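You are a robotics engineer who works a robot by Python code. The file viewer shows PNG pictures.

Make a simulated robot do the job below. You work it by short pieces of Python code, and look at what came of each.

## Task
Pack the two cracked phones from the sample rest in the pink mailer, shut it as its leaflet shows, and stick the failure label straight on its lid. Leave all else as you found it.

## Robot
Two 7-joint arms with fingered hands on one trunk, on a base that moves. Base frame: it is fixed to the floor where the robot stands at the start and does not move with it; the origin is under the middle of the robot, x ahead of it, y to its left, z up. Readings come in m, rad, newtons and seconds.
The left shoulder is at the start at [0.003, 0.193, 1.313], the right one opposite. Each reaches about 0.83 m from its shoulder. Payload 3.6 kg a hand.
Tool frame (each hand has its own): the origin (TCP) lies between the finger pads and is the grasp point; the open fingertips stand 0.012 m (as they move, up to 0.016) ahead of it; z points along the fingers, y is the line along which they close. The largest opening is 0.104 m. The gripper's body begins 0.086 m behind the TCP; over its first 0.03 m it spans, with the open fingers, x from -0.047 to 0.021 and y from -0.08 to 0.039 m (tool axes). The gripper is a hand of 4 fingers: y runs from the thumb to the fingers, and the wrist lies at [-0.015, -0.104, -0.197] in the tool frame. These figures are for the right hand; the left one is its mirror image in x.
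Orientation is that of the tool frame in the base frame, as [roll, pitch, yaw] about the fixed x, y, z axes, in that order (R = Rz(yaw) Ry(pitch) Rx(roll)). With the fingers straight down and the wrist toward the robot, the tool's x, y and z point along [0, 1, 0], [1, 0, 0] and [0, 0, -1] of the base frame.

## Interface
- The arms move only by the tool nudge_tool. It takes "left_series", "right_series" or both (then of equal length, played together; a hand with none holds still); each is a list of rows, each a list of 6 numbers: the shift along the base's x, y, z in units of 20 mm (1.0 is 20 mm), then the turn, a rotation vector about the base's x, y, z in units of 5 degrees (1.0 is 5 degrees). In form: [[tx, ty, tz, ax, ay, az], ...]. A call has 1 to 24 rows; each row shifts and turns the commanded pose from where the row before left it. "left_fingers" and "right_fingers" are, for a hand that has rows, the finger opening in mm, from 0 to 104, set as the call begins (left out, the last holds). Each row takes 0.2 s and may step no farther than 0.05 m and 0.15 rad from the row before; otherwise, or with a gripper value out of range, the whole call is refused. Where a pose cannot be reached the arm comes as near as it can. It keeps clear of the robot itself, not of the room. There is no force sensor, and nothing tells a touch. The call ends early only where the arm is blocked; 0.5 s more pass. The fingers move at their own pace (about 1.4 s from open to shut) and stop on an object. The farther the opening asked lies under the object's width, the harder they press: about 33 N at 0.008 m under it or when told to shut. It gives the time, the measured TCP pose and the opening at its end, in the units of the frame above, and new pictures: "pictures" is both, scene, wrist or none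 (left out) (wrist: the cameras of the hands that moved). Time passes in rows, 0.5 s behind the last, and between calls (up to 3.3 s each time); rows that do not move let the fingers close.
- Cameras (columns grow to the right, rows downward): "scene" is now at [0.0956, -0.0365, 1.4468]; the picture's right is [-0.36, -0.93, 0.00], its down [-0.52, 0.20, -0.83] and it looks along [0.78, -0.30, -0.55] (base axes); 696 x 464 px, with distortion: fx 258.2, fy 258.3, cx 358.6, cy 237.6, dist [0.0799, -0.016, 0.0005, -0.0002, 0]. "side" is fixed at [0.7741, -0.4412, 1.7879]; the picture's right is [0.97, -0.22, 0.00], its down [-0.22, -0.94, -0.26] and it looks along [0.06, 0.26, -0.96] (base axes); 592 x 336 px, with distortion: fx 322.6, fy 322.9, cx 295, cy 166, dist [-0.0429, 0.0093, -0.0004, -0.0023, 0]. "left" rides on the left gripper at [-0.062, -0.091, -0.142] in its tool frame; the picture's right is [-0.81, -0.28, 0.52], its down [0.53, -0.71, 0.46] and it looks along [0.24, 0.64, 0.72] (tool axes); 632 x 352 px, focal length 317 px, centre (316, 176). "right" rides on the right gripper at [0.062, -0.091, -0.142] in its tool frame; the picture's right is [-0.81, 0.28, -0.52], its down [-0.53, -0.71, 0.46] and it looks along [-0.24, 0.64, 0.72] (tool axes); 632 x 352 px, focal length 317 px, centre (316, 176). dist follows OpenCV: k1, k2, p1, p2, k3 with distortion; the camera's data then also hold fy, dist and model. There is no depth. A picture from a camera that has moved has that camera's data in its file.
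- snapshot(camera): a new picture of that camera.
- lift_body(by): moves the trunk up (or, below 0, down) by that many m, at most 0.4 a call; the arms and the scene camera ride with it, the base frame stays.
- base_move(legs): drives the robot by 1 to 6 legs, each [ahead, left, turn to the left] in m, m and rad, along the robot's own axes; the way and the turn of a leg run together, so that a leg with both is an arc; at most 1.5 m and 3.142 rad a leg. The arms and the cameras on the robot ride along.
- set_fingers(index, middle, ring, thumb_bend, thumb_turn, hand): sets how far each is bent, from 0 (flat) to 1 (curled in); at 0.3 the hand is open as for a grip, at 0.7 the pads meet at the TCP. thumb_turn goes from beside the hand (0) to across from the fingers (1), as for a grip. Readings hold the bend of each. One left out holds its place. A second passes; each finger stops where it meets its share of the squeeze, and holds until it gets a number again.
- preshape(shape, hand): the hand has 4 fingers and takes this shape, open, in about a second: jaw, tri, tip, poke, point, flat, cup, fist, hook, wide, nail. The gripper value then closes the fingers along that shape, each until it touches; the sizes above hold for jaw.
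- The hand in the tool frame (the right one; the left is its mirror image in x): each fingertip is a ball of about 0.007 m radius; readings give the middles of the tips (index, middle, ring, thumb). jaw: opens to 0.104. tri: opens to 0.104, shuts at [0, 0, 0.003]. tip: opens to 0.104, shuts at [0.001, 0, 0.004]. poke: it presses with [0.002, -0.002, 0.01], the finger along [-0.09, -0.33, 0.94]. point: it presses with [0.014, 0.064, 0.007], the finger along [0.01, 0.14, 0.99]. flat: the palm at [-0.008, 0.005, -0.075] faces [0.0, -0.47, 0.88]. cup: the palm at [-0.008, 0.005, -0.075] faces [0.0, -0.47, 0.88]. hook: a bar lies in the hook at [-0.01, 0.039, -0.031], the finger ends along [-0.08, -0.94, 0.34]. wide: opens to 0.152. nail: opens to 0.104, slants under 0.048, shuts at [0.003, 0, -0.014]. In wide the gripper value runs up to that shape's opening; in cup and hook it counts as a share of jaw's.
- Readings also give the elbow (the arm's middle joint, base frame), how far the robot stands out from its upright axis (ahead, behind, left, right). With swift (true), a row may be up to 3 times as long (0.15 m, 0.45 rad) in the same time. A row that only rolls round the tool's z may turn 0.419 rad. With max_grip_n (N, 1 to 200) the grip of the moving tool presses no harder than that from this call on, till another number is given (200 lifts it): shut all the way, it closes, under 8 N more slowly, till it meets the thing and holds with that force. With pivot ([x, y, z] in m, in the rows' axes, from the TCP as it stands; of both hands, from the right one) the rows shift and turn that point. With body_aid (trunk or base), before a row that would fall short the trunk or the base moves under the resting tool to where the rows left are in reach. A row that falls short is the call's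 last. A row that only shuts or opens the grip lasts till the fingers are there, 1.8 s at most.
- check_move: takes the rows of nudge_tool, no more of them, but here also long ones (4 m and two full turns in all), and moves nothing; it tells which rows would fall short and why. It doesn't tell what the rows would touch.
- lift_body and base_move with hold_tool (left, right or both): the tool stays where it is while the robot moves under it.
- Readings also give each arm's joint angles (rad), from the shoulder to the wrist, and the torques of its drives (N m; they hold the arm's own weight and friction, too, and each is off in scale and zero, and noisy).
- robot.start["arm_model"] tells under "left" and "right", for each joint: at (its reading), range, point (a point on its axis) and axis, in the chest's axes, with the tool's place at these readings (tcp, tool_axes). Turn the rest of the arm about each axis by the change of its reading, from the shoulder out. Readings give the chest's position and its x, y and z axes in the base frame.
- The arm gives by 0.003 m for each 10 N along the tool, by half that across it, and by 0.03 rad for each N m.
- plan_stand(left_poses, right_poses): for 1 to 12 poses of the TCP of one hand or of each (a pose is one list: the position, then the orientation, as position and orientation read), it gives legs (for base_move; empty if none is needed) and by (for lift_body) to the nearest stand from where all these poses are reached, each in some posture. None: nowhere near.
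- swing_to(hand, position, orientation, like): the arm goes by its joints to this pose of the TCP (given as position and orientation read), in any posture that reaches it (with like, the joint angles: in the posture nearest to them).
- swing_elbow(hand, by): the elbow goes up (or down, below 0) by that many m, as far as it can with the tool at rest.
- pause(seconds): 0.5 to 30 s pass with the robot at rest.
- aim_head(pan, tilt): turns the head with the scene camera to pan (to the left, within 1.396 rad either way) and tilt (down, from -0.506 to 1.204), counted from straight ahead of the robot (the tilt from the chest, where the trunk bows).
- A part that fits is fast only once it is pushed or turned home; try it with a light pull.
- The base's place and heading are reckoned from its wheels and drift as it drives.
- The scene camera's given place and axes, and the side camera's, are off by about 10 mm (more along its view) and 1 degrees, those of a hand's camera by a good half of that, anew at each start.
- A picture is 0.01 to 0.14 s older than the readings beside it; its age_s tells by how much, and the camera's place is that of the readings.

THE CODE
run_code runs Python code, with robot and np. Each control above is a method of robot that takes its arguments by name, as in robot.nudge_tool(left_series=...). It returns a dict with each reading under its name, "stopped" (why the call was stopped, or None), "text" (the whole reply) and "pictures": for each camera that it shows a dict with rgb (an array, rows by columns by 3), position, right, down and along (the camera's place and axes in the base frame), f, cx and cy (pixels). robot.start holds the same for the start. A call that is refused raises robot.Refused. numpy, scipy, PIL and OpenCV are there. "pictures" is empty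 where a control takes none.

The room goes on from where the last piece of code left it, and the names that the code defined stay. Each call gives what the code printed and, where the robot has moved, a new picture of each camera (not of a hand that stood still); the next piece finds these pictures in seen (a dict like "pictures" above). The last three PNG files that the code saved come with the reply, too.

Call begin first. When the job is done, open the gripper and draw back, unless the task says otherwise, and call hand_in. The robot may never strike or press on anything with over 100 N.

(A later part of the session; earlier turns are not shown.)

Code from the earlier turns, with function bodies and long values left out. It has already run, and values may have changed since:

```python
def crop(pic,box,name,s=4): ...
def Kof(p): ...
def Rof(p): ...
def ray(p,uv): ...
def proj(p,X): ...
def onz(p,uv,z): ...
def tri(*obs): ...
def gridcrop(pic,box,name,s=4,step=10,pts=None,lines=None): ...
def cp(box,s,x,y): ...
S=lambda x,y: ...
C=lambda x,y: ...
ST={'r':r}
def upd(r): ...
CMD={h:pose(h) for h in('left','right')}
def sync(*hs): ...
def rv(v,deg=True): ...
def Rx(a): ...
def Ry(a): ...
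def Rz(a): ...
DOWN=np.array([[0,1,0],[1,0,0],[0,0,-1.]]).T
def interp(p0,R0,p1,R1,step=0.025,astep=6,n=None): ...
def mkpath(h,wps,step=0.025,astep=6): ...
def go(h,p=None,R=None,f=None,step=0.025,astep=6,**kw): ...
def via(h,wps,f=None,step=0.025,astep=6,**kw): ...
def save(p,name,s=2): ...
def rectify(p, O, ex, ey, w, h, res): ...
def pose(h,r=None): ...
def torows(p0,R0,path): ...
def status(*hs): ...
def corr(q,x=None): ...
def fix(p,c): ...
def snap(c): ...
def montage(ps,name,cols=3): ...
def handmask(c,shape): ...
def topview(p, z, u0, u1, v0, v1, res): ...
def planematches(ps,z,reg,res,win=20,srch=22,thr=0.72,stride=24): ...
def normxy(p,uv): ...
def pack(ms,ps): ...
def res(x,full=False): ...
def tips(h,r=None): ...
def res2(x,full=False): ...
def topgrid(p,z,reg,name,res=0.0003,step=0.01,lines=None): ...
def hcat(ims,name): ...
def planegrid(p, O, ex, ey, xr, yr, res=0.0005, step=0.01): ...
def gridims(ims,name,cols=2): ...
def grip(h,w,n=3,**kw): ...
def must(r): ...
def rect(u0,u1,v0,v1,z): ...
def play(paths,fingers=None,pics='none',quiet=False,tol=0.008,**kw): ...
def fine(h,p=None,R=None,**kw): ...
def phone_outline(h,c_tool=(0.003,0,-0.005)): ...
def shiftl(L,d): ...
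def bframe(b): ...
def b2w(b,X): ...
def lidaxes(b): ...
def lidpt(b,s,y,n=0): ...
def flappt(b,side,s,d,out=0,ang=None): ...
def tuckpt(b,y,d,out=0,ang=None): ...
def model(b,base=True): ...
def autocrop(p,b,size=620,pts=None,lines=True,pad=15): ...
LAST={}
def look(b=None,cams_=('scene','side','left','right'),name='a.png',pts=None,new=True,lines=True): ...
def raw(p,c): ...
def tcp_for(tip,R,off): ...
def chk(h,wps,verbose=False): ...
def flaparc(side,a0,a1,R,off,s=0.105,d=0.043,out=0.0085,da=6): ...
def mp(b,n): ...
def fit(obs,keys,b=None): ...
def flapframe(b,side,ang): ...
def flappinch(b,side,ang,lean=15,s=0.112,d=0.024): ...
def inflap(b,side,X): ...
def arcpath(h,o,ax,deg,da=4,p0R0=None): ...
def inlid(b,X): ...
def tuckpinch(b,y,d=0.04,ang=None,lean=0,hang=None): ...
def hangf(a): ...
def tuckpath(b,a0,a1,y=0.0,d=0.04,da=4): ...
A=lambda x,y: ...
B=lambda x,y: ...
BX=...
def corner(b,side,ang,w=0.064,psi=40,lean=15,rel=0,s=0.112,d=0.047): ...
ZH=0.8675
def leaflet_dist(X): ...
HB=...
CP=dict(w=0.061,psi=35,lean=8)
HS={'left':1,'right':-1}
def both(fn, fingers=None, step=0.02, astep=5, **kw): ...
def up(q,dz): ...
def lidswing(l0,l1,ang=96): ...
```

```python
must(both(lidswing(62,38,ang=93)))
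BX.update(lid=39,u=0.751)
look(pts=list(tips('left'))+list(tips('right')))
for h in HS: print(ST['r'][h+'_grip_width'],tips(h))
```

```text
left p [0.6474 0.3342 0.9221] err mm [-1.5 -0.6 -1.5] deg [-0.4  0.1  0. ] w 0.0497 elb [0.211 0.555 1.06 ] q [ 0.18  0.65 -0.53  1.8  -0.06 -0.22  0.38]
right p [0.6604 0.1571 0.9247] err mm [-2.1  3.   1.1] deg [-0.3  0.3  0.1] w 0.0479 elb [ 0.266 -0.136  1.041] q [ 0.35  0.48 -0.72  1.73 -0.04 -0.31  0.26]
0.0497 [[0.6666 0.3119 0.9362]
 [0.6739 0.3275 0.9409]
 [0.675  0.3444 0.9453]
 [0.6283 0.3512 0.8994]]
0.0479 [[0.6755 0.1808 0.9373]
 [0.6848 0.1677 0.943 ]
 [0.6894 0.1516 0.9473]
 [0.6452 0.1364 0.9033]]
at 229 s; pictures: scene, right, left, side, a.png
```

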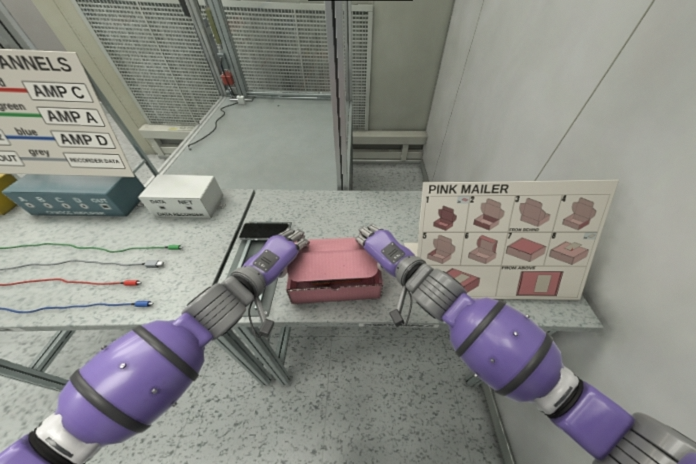

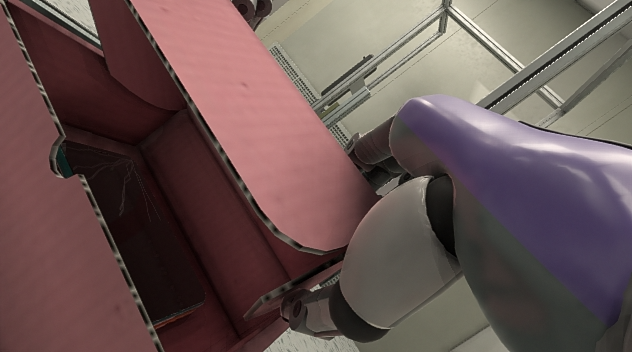

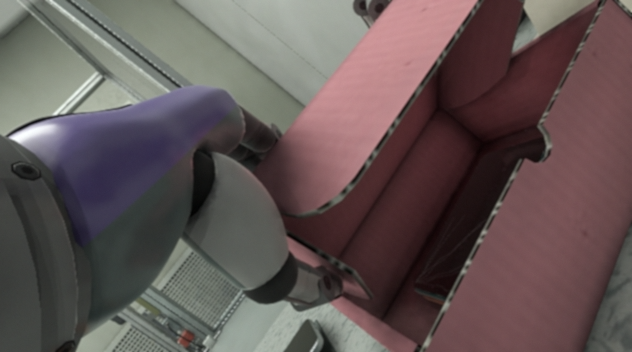

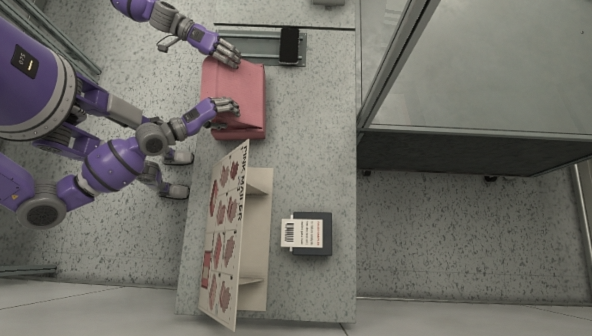

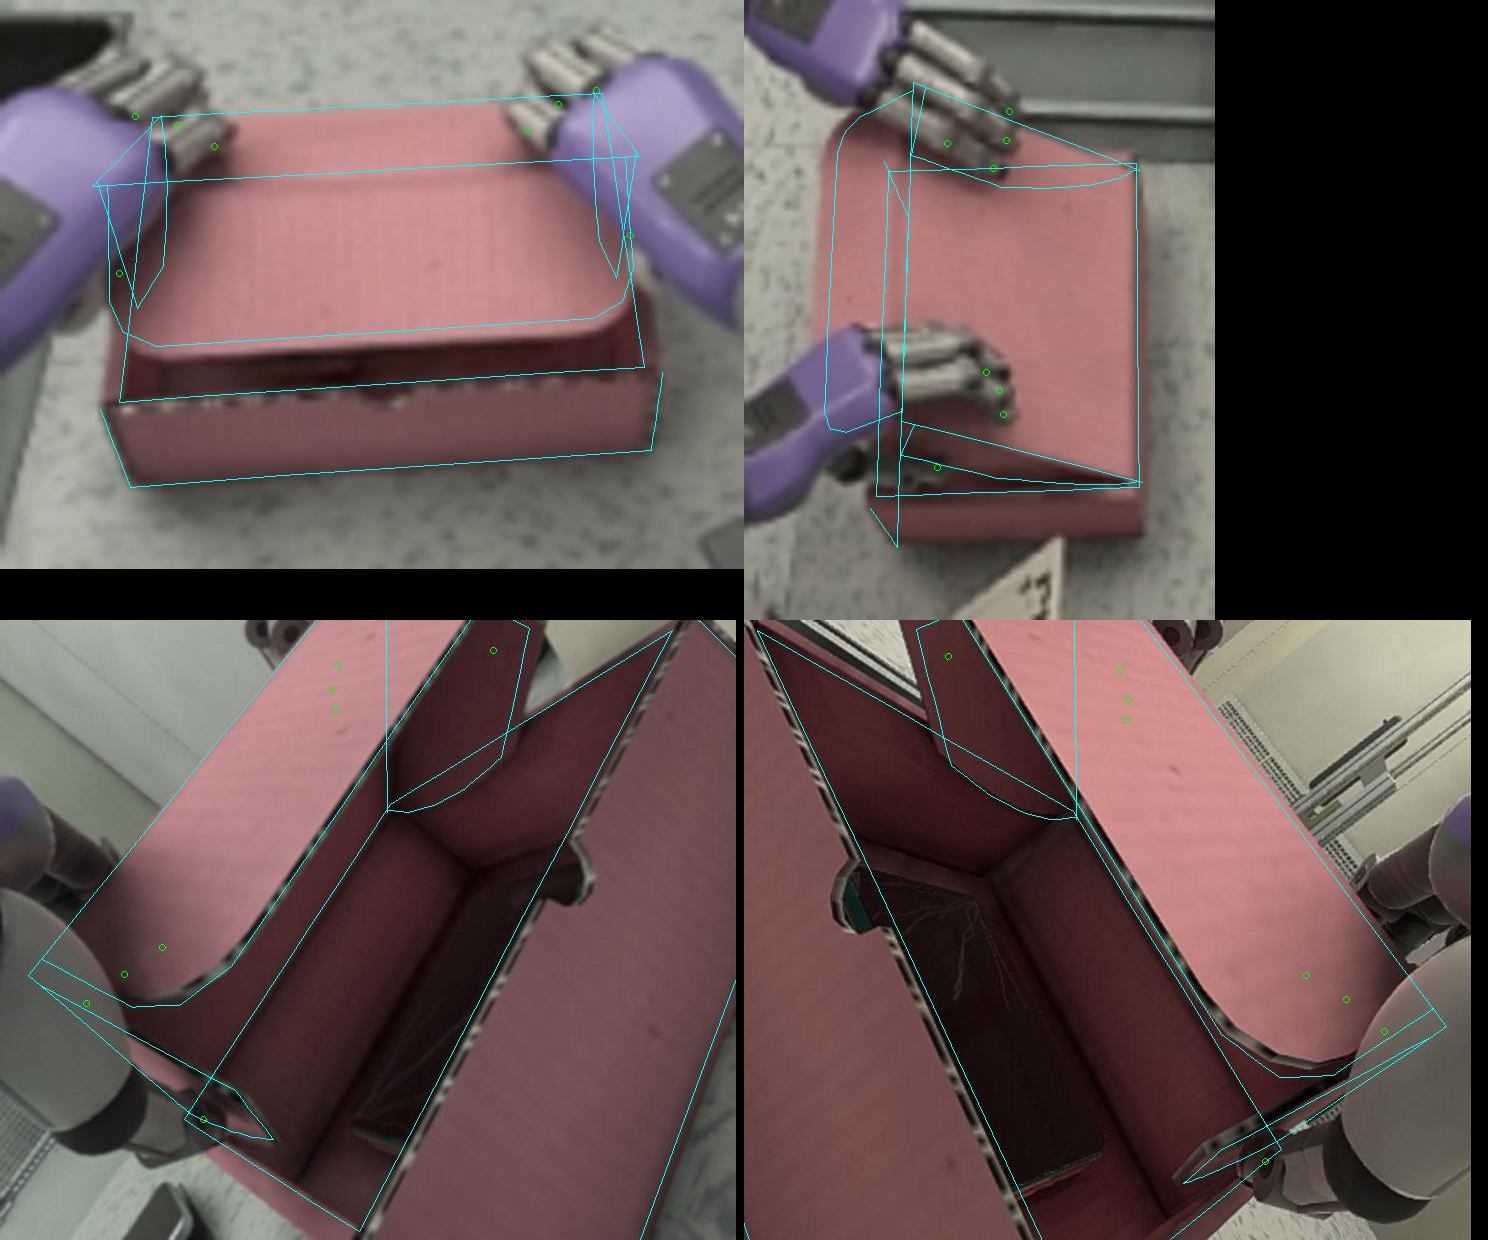

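```python
o,es,ev,en=lidaxes(BX)
must(both(lambda h,s_:[(CMD[h][0]+s_*ev*0.012,CMD[h][1])],step=0.004))
must(both(lambda h,s_:[(CMD[h][0]+s_*ev*0.01-en*0.012,CMD[h][1])],step=0.004,fingers=80))
must(both(lambda h,s_:[(CMD[h][0]+s_*ev*0.02-en*0.02+es*0.02,CMD[h][1]),(CMD[h][0]+s_*ev*0.04-en*0.03+es*0.05,CMD[h][1])],step=0.008))
VIEW_L=(np.array([0.60,0.44,1.02]),Rz(-20)@DOWN); VIEW_R=(np.array([0.58,0.07,0.99]),Rz(25)@Ry(-10)@DOWN)
print(leaflet_dist(VIEW_R[0]+HB@VIEW_R[1].T).min())
must(both(lambda h,s_:[VIEW_L if s_>0 else VIEW_R]))
BX.update(lid=45,fl=88,fr=88)
look()
```

```text
left p [0.6455 0.3463 0.9225] err mm [-2.4 -0.5 -1.1] deg [-0.5  0.2 -0.1] w 0.0554 elb [0.209 0.565 1.065] q [ 0.17  0.69 -0.52  1.8  -0.05 -0.2   0.39]
right p [0.6607 0.1452 0.9251] err mm [-2.8  3.1  1.5] deg [-0.3  0.4  0.2] w 0.051 elb [ 0.264 -0.148  1.046] q [ 0.35  0.52 -0.73  1.74 -0.01 -0.29  0.27]
left p [0.6538 0.3567 0.931 ] err mm [-0.9 -0.7 -2. ] deg [-0.4  0.1 -0.2] w 0.0802 elb [0.213 0.571 1.071] q [ 0.2   0.72 -0.53  1.8  -0.01 -0.2   0.4 ]
right p [0.6709 0.1342 0.9342] err mm [-0.9  1.5  1.2] deg [-0.4  0.6  0.1] w 0.0781 elb [ 0.272 -0.157  1.052] q [ 0.39  0.56 -0.74  1.74  0.03 -0.29  0.28]
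left p [0.6306 0.3925 0.9876] err mm [-1.1 -3.2 -0.1] deg [-0.5  0.2 -0.1] w 0.0802 elb [0.193 0.621 1.118] q [ 0.11  0.93 -0.43  2.    0.08 -0.25  0.47]
right p [0.6532 0.0936 0.9879] err mm [-1.7  2.3  0.2] deg [-0.4  0.6  0.1] w 0.0781 elb [ 0.267 -0.209  1.089] q [ 0.4   0.76 -0.72  1.95  0.11 -0.38  0.36]
0.057075235621193515
left p [0.5991 0.4395 1.0177] err mm [-0.9 -0.5 -2.3] deg [-0.3 -0.1 -0.1] w 0.0803 elb [0.269 0.654 1.201] q [ 0.7   1.15 -0.72  2.04  0.98 -1.04  0.41]
right p [0.5787 0.0724 0.9918] err mm [-1.3  2.4  1.8] deg [0.1 0.5 0.1] w 0.0782 elb [ 0.287 -0.219  1.109] q [ 0.5   0.81 -0.7   2.23  0.48 -1.14  0.58]
at 236 s; pictures: scene, right, left, side, a.png
```

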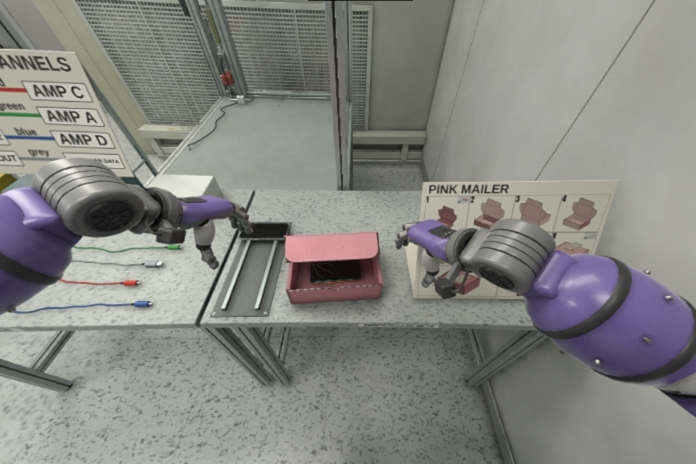

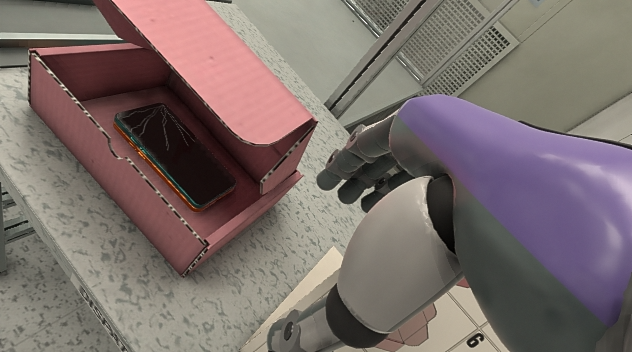

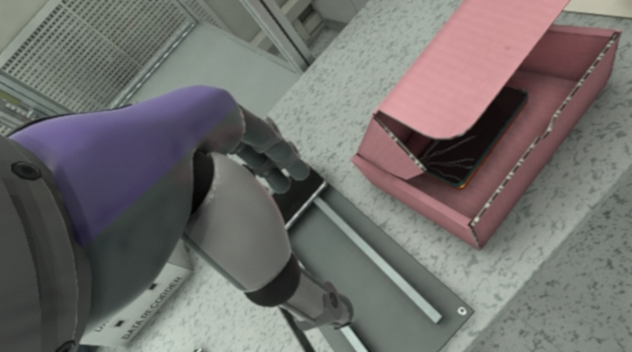

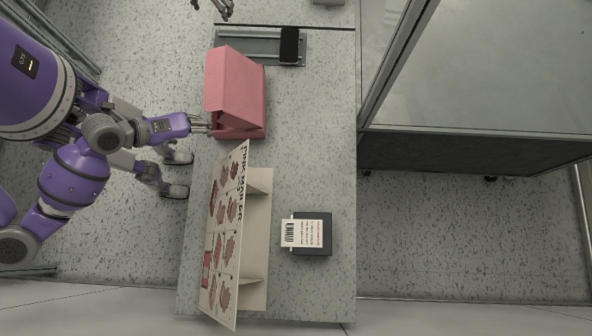

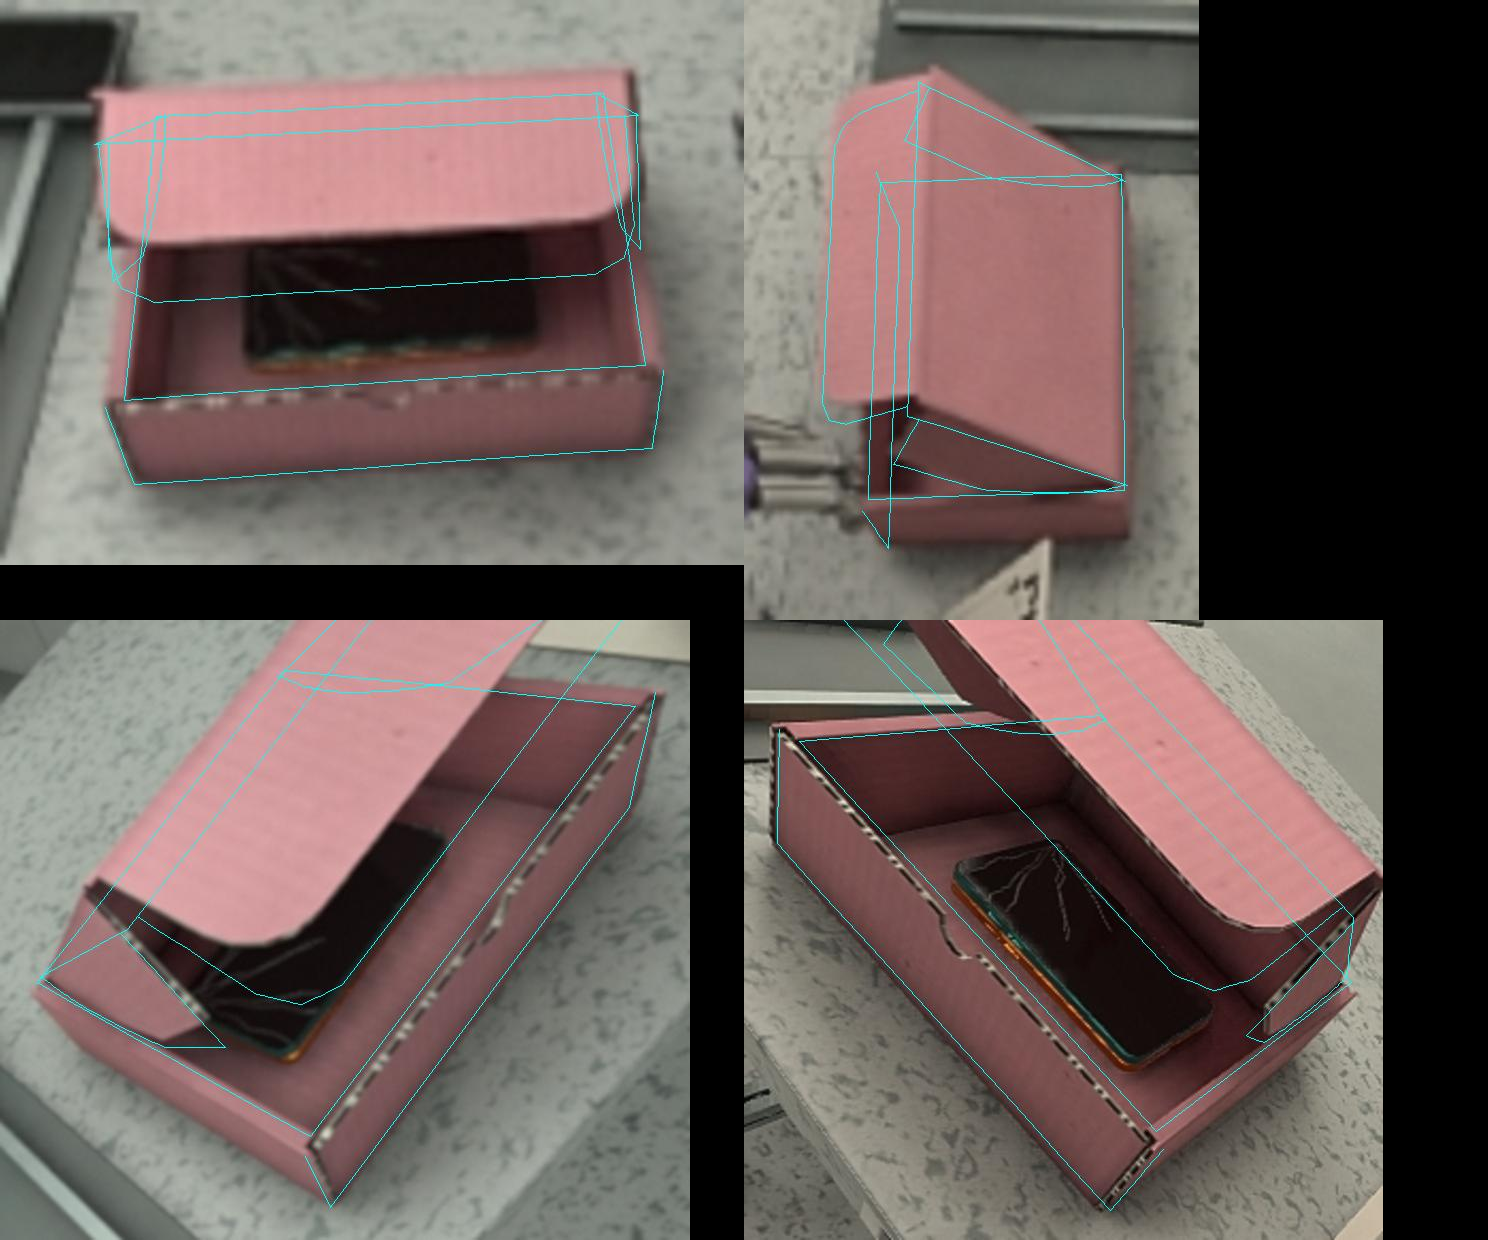

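```python
gridcrop(LAST['right'],(0,0,340,300),'b.png',3.6)
gridcrop(LAST['left'],(330,0,632,270),'c.png',3.6)
```

```text
at 236 s; pictures: b.png, c.png
```

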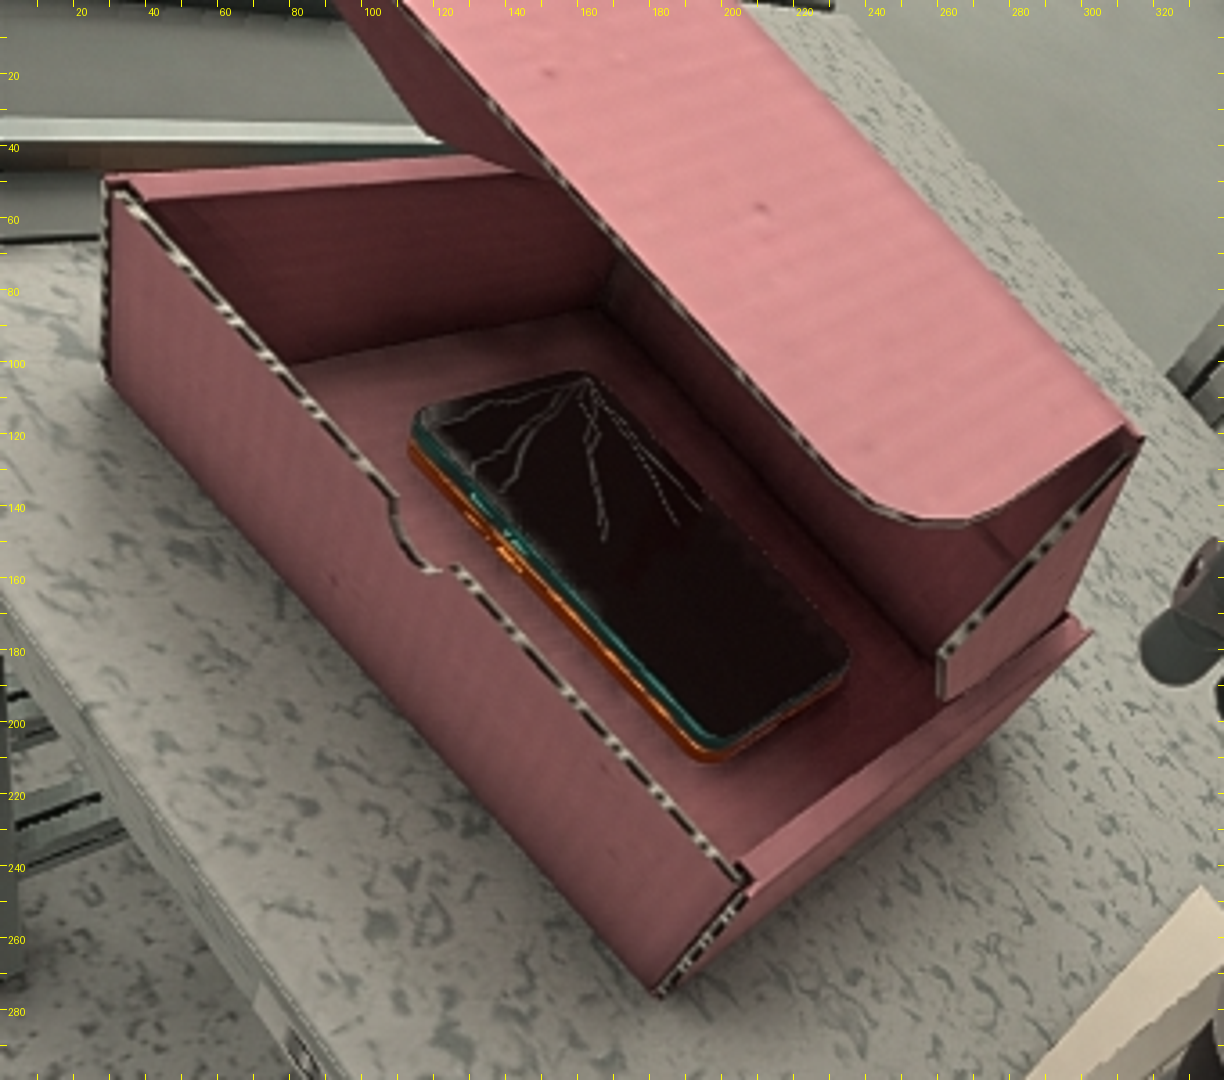

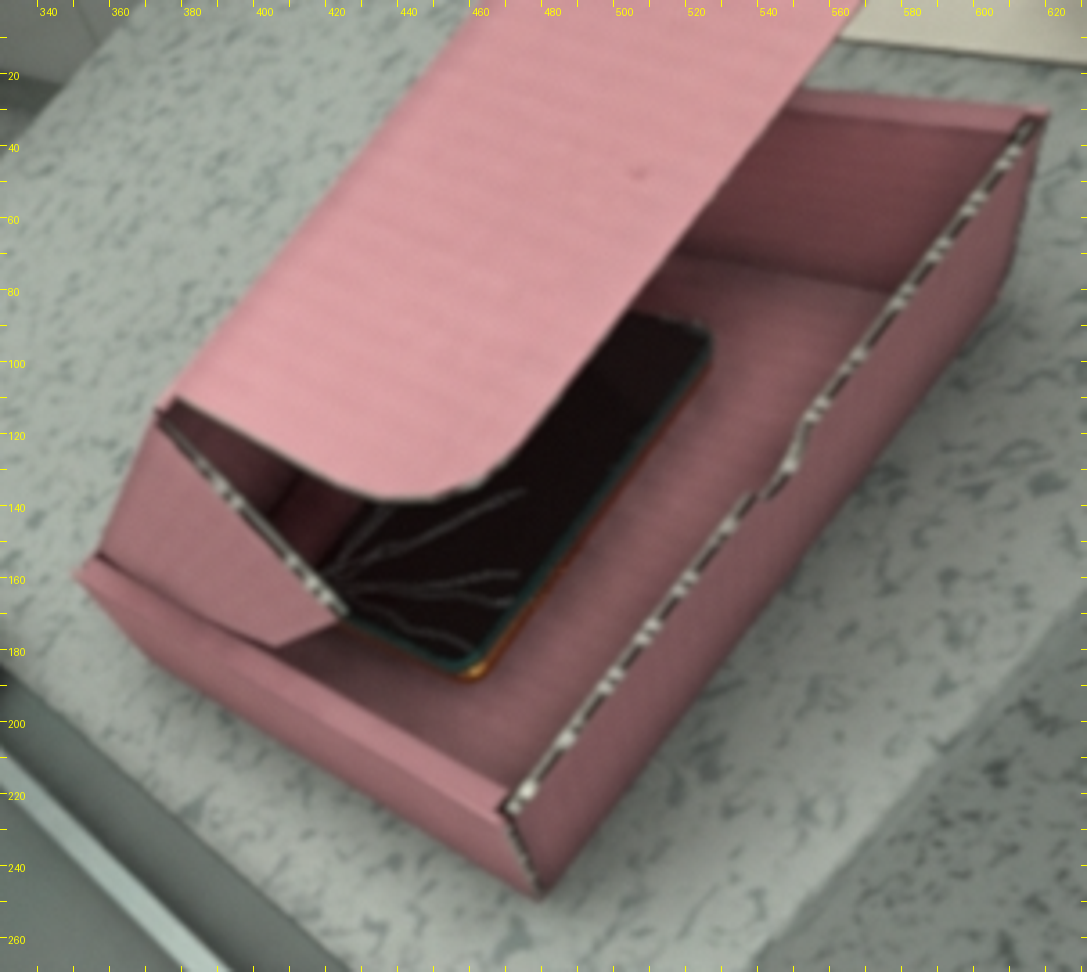

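```python
A=lambda x,y:cp((0,0),3.6,x,y); B=lambda x,y:cp((330,0),3.6,x,y); R_,L_=LAST['right'],LAST['left']
BX['lid']=53
BX=fit([(R_,'FLt',A(115,190)),(R_,'FLb',A(108,382)),(R_,'FRt',A(745,885)),(R_,'FRb',A(660,997)),(R_,'LR',A(1142,440)),(R_,'fr1',A(940,655)),(R_,'tR',A(835,474)),
 (L_,'FLt',B(508,808)),(L_,'FLb',B(540,900)),(L_,'FRt',B(1035,120)),(L_,'LL',B(158,412)),(L_,'fl1',B(345,612)),(L_,'tL',B(520,444))],['u','v','yaw','lid','fl','fr','tk'])
look(new=False)
def tuckgrip(b,lid,tk,w,d=0.030,y=0.0):
    # thumb on the tuck's outer face, fingertips on the lid's top, distance w+0.014 apart
    c=dict(b,lid=lid,tk=tk); T=tuckpt(c,y,d,0.0085); o,es,ev,en=lidaxes(c); D=w+0.014
    sT,_,nT=inlid(c,T)[0]; dn=nT+0.0085; F=lidpt(c,sT-np.sqrt(D*D-dn*dn),y,-0.0085)
    yh=(F-T)/D; xh=ev; zh=np.cross(xh,yh); R=np.array([xh,yh,zh]).T
    return (T+F)/2-zh*0.003,R,inlid(c,F)[0][0]
for lid,tk in((53,70),(40,75),(36,90),(32,108),(24,108),(16,108)):
    p_,R_,sF=tuckgrip(BX,lid,tk,0.055); c=dict(BX,lid=lid,tk=tk)
    print(lid,tk,p_,R_[:,2],round(sF,3),'tip',(tuckpt(c,0,.062)-bframe(c)[0])@bframe(c)[1],'thumb z',tuckpt(c,0,.03,.0085)[2]-ZH)
```

```text
{'u': 0.7481, 'v': 0.2513, 'yaw': 4.0588, 'lid': 52.0048, 'fl': 90.3483, 'fr': 89.516, 'tk': 57.5349}
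[[0.7, -0.0], [-0.2, 0.6], [2.4, 1.7], [0.0, 0.8], [0.4, 3.0], [-0.5, 0.4], [10.8, 0.0], [-1.5, 4.0], [1.1, 1.1], [0.9, 0.0], [-0.2, 3.5], [0.5, 0.4], [-6.1, 2.4]]
53 70 [0.6564 0.2448 0.9799] [-0.4007 -0.0284 -0.9158] 0.114 tip [-0.1529  0.      0.1061] thumb z 0.12354526109635766
40 75 [0.6343 0.2432 0.9546] [-0.1604 -0.0114 -0.987 ] 0.112 tip [-0.1699 -0.      0.0644] thumb z 0.08970897259218191
36 90 [0.6327 0.2431 0.9414] [-0.0363 -0.0026 -0.9993] 0.107 tip [-0.1622  0.      0.0412] thumb z 0.07212627154471707
32 108 [0.6353 0.2433 0.9277] [ 0.0536  0.0038 -0.9986] 0.098 tip [-0.1469 -0.      0.0222] thumb z 0.0553499099125806
24 108 [0.628  0.2428 0.9114] [ 0.1917  0.0136 -0.9814] 0.098 tip [-0.1485  0.      0.0016] thumb z 0.03430038307501382
16 108 [0.6231 0.2424 0.8942] [ 0.3261  0.0231 -0.945 ] 0.098 tip [-0.1473 -0.     -0.0191] thumb z 0.012583238296999255
at 236 s; pictures: a.png
```

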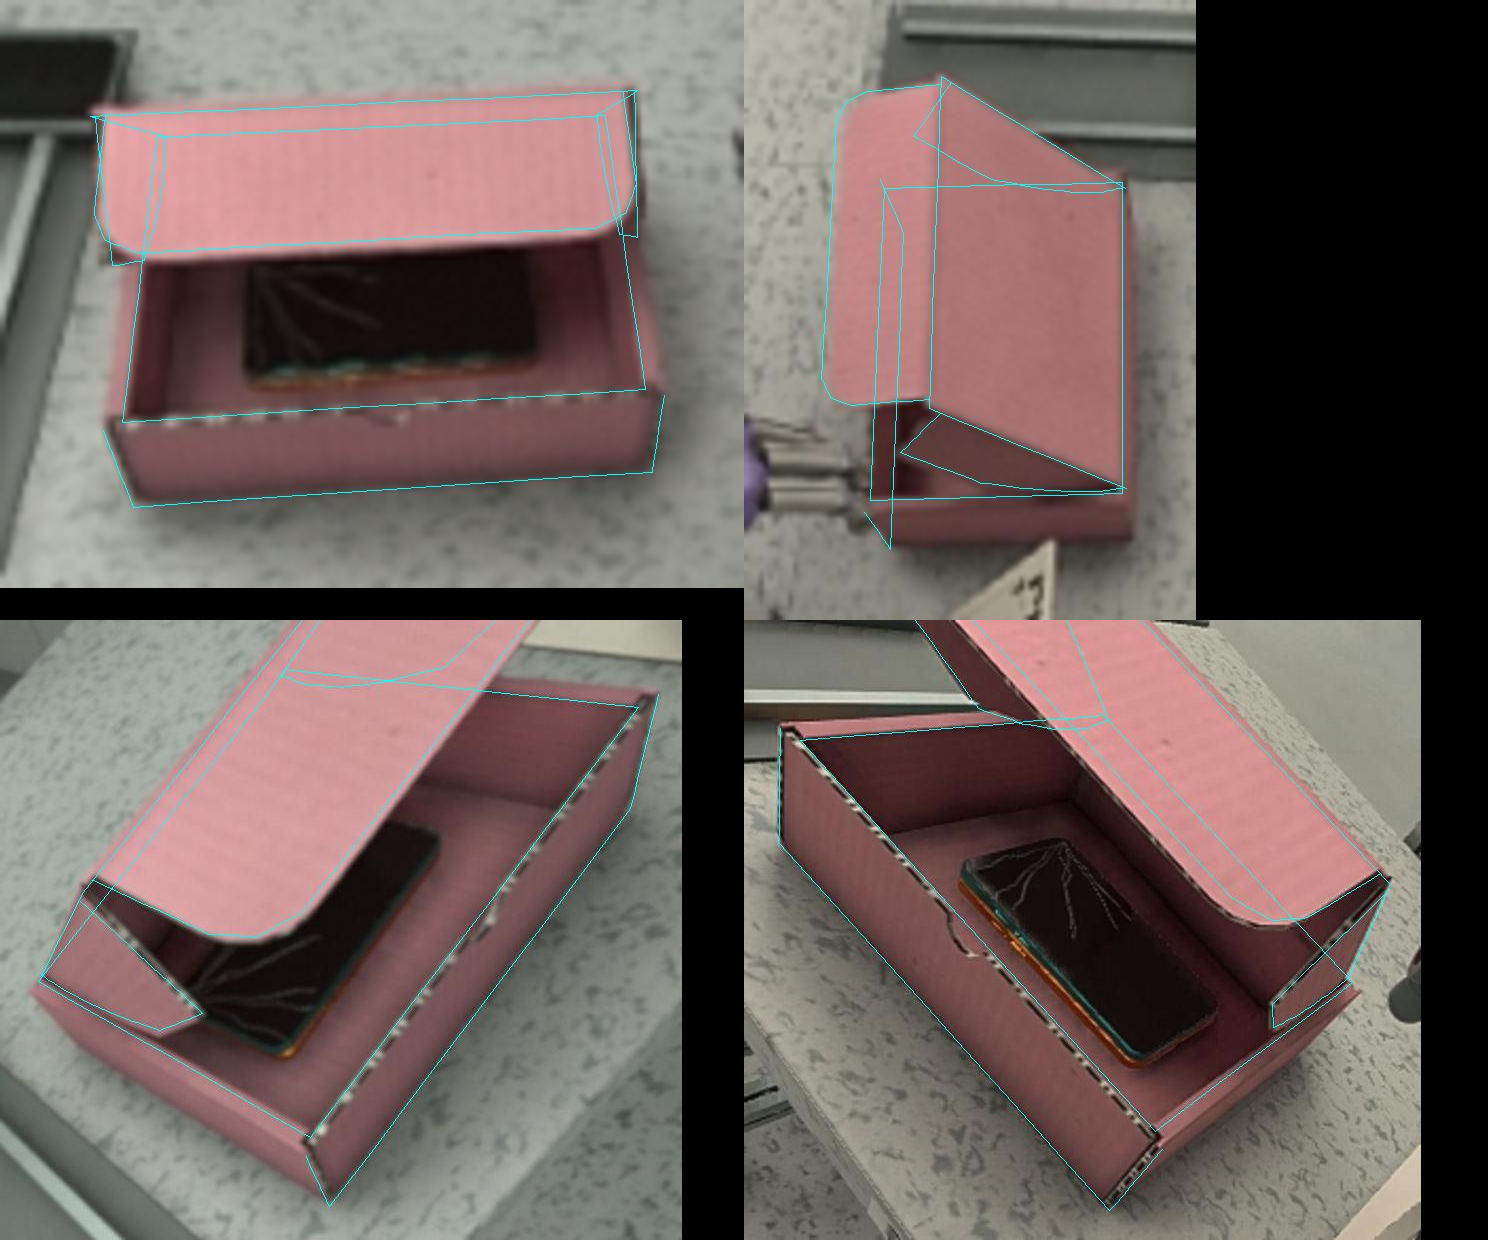

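```python
BX['tk']=60
def setf(h,i,m,rg,tb,tt=1.0): return upd(robot.set_fingers(index=i,middle=m,ring=rg,thumb_bend=tb,thumb_turn=tt,hand=h))
r=setf('left',0.49,0.49,0.42,0.47); print(np.array(r['left_fingertips']))
SF=0.112; DT=0.031
def tg(b,lid,tk,y=0.0,ft=None):
    ft=np.array(ST['r']['left_fingertips']) if ft is None else ft
    f=ft[:2].mean(0)*[0,1,1]; t=ft[3]*[0,1,1]
    c=dict(b,lid=lid,tk=tk); o,es,ev,en=lidaxes(c)
    T=tuckpt(c,y,DT,0.0085); F=lidpt(c,SF,y,-0.0085)
    a=(F-T)/np.linalg.norm(F-T); at=(f-t)/np.linalg.norm(f-t)
    R=np.array([ev,a,np.cross(ev,a)]).T@np.array([[1,0,0],at,np.cross([1,0,0],at)])
    return F-R@f,R
def needD(tk): c=dict(BX,tk=tk); return np.linalg.norm(tuckpt(c,0,DT,0.0085)-lidpt(c,SF,0,-0.0085))
print([round(needD(t),4) for t in(60,72,84,96,106)])
q0=tg(BX,52,56); w=[(q0[0]+[-0.01,0.08,0.05],Ry(8)@DOWN),up(q0,0.03),q0,tg(BX,44,58),tg(BX,36,60)]
assert chk('left',w+[tg(BX,32,106),tg(BX,16,106)])
must(via('left',w[:2]))
must(via('left',w[2:],step=0.006,astep=3))
BX['lid']=36
look(pts=list(tips('left')))
print(inlid(BX,tips('left')))
```

```text
[[-0.0061  0.0342  0.0042]
 [ 0.011   0.0357  0.0035]
 [ 0.0272  0.0441 -0.0003]
 [ 0.0003 -0.0374  0.0032]]
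[np.float64(0.0733), np.float64(0.0706), np.float64(0.0673), np.float64(0.0632), np.float64(0.0593)]
left p [0.6566 0.2423 1.0104] err mm [-0.5 -2.6 -0.4] deg [-0.1 -0.   0. ] w 0.0574 elb [0.442 0.44  1.164] q [ 1.13  0.27 -0.9   1.36  0.79 -1.77  0.83]
left p [0.6274 0.2412 0.9487] err mm [-1.7 -1.7 -1.6] deg [ 0.1 -0.4  0.1] w 0.0572 elb [0.391 0.482 1.114] q [ 0.91  0.42 -1.03  1.74  0.47 -1.57  1.04]
[[ 0.1132 -0.0076 -0.0057]
 [ 0.1131  0.0117 -0.005 ]
 [ 0.1063  0.0257 -0.0141]
 [ 0.178  -0.0013  0.0248]]
at 242 s; pictures: scene, left, side, a.png
```

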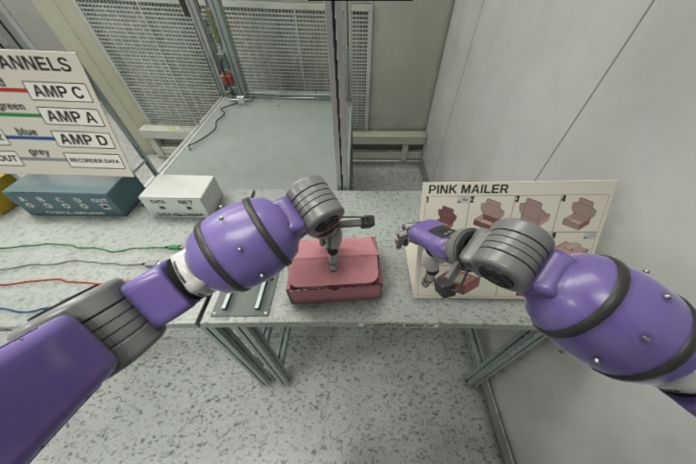

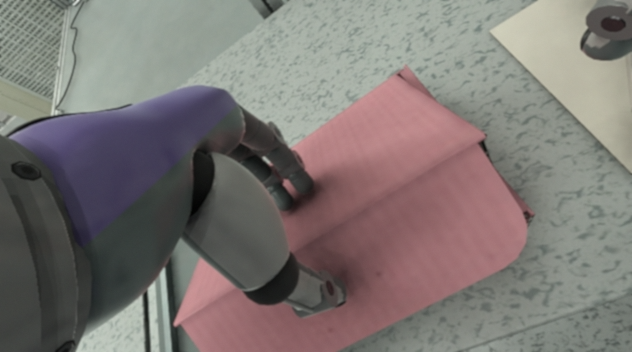

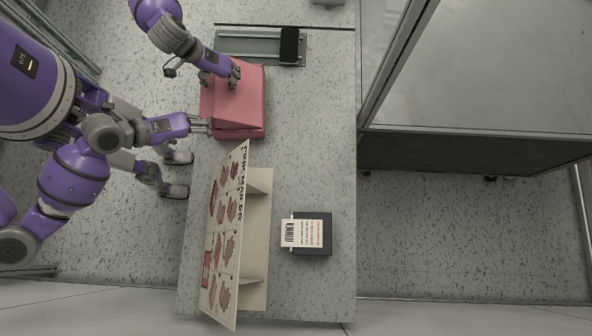

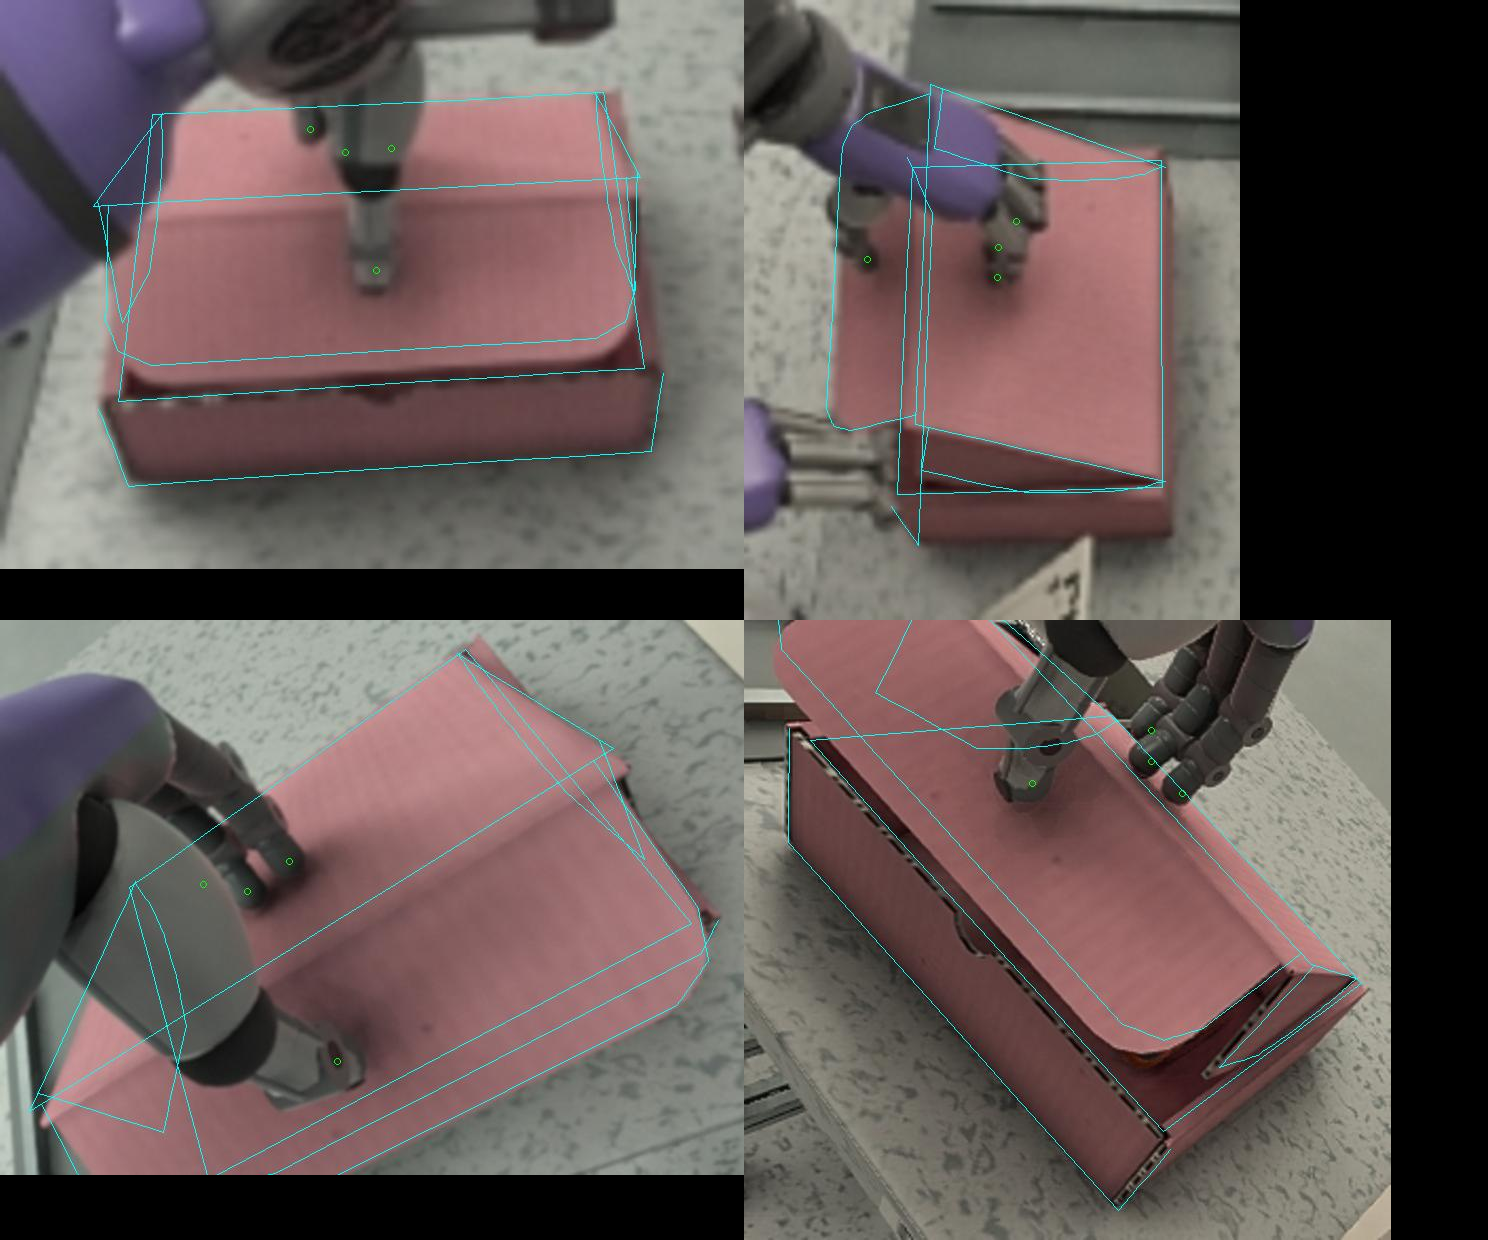

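```python
FT0=np.array(ST['r']['left_fingertips']); print(FT0)
for tk in(72,84,95,104):
    D=needD(tk); tb=0.47+(0.0723-D)/0.13
    r=upd(robot.set_fingers(thumb_bend=float(tb),hand='left'))
    ft=FT0.copy(); ft[3]=r['left_fingertips'][3]
    must(go('left',*tg(BX,37,tk,ft=ft),step=0.003,astep=2,quiet=True))
    print(tk,round(tb,3),np.array(ST['r']['left_fingertips'])[[0,1,3]].ravel())
BX.update(lid=34.5,tk=104)
status('left')
look(pts=list(tips('left')))
gridcrop(LAST['right'],(0,0,340,300),'b.png',3.6)
```

```text
[[-0.0061  0.0342  0.0042]
 [ 0.0132  0.034   0.0049]
 [ 0.0272  0.0441 -0.0003]
 [ 0.0003 -0.0374  0.0032]]
72 0.483 [-0.0063  0.0347  0.0023  0.011   0.035   0.0039  0.0005 -0.0378  0.0026]
84 0.509 [-0.0063  0.0347  0.0023  0.0111  0.0354  0.0027 -0.0013 -0.0361  0.0021]
95 0.537 [-0.0063  0.0347  0.0023  0.0097  0.0329  0.0053 -0.008  -0.0362  0.0033]
104 0.564 [-0.0063  0.0347  0.0023  0.0116  0.035   0.0041  0.0012 -0.0225  0.0022]
left p [0.6265 0.2429 0.9401] err mm [-3.2  0.  -1.4] deg [-0.4  0.2  0.1] w 0.0433 elb [0.36  0.499 1.094] q [ 0.8   0.49 -1.13  1.9   0.09 -1.45  1.22]
at 253 s; pictures: scene, left, side, a.png, b.png
```

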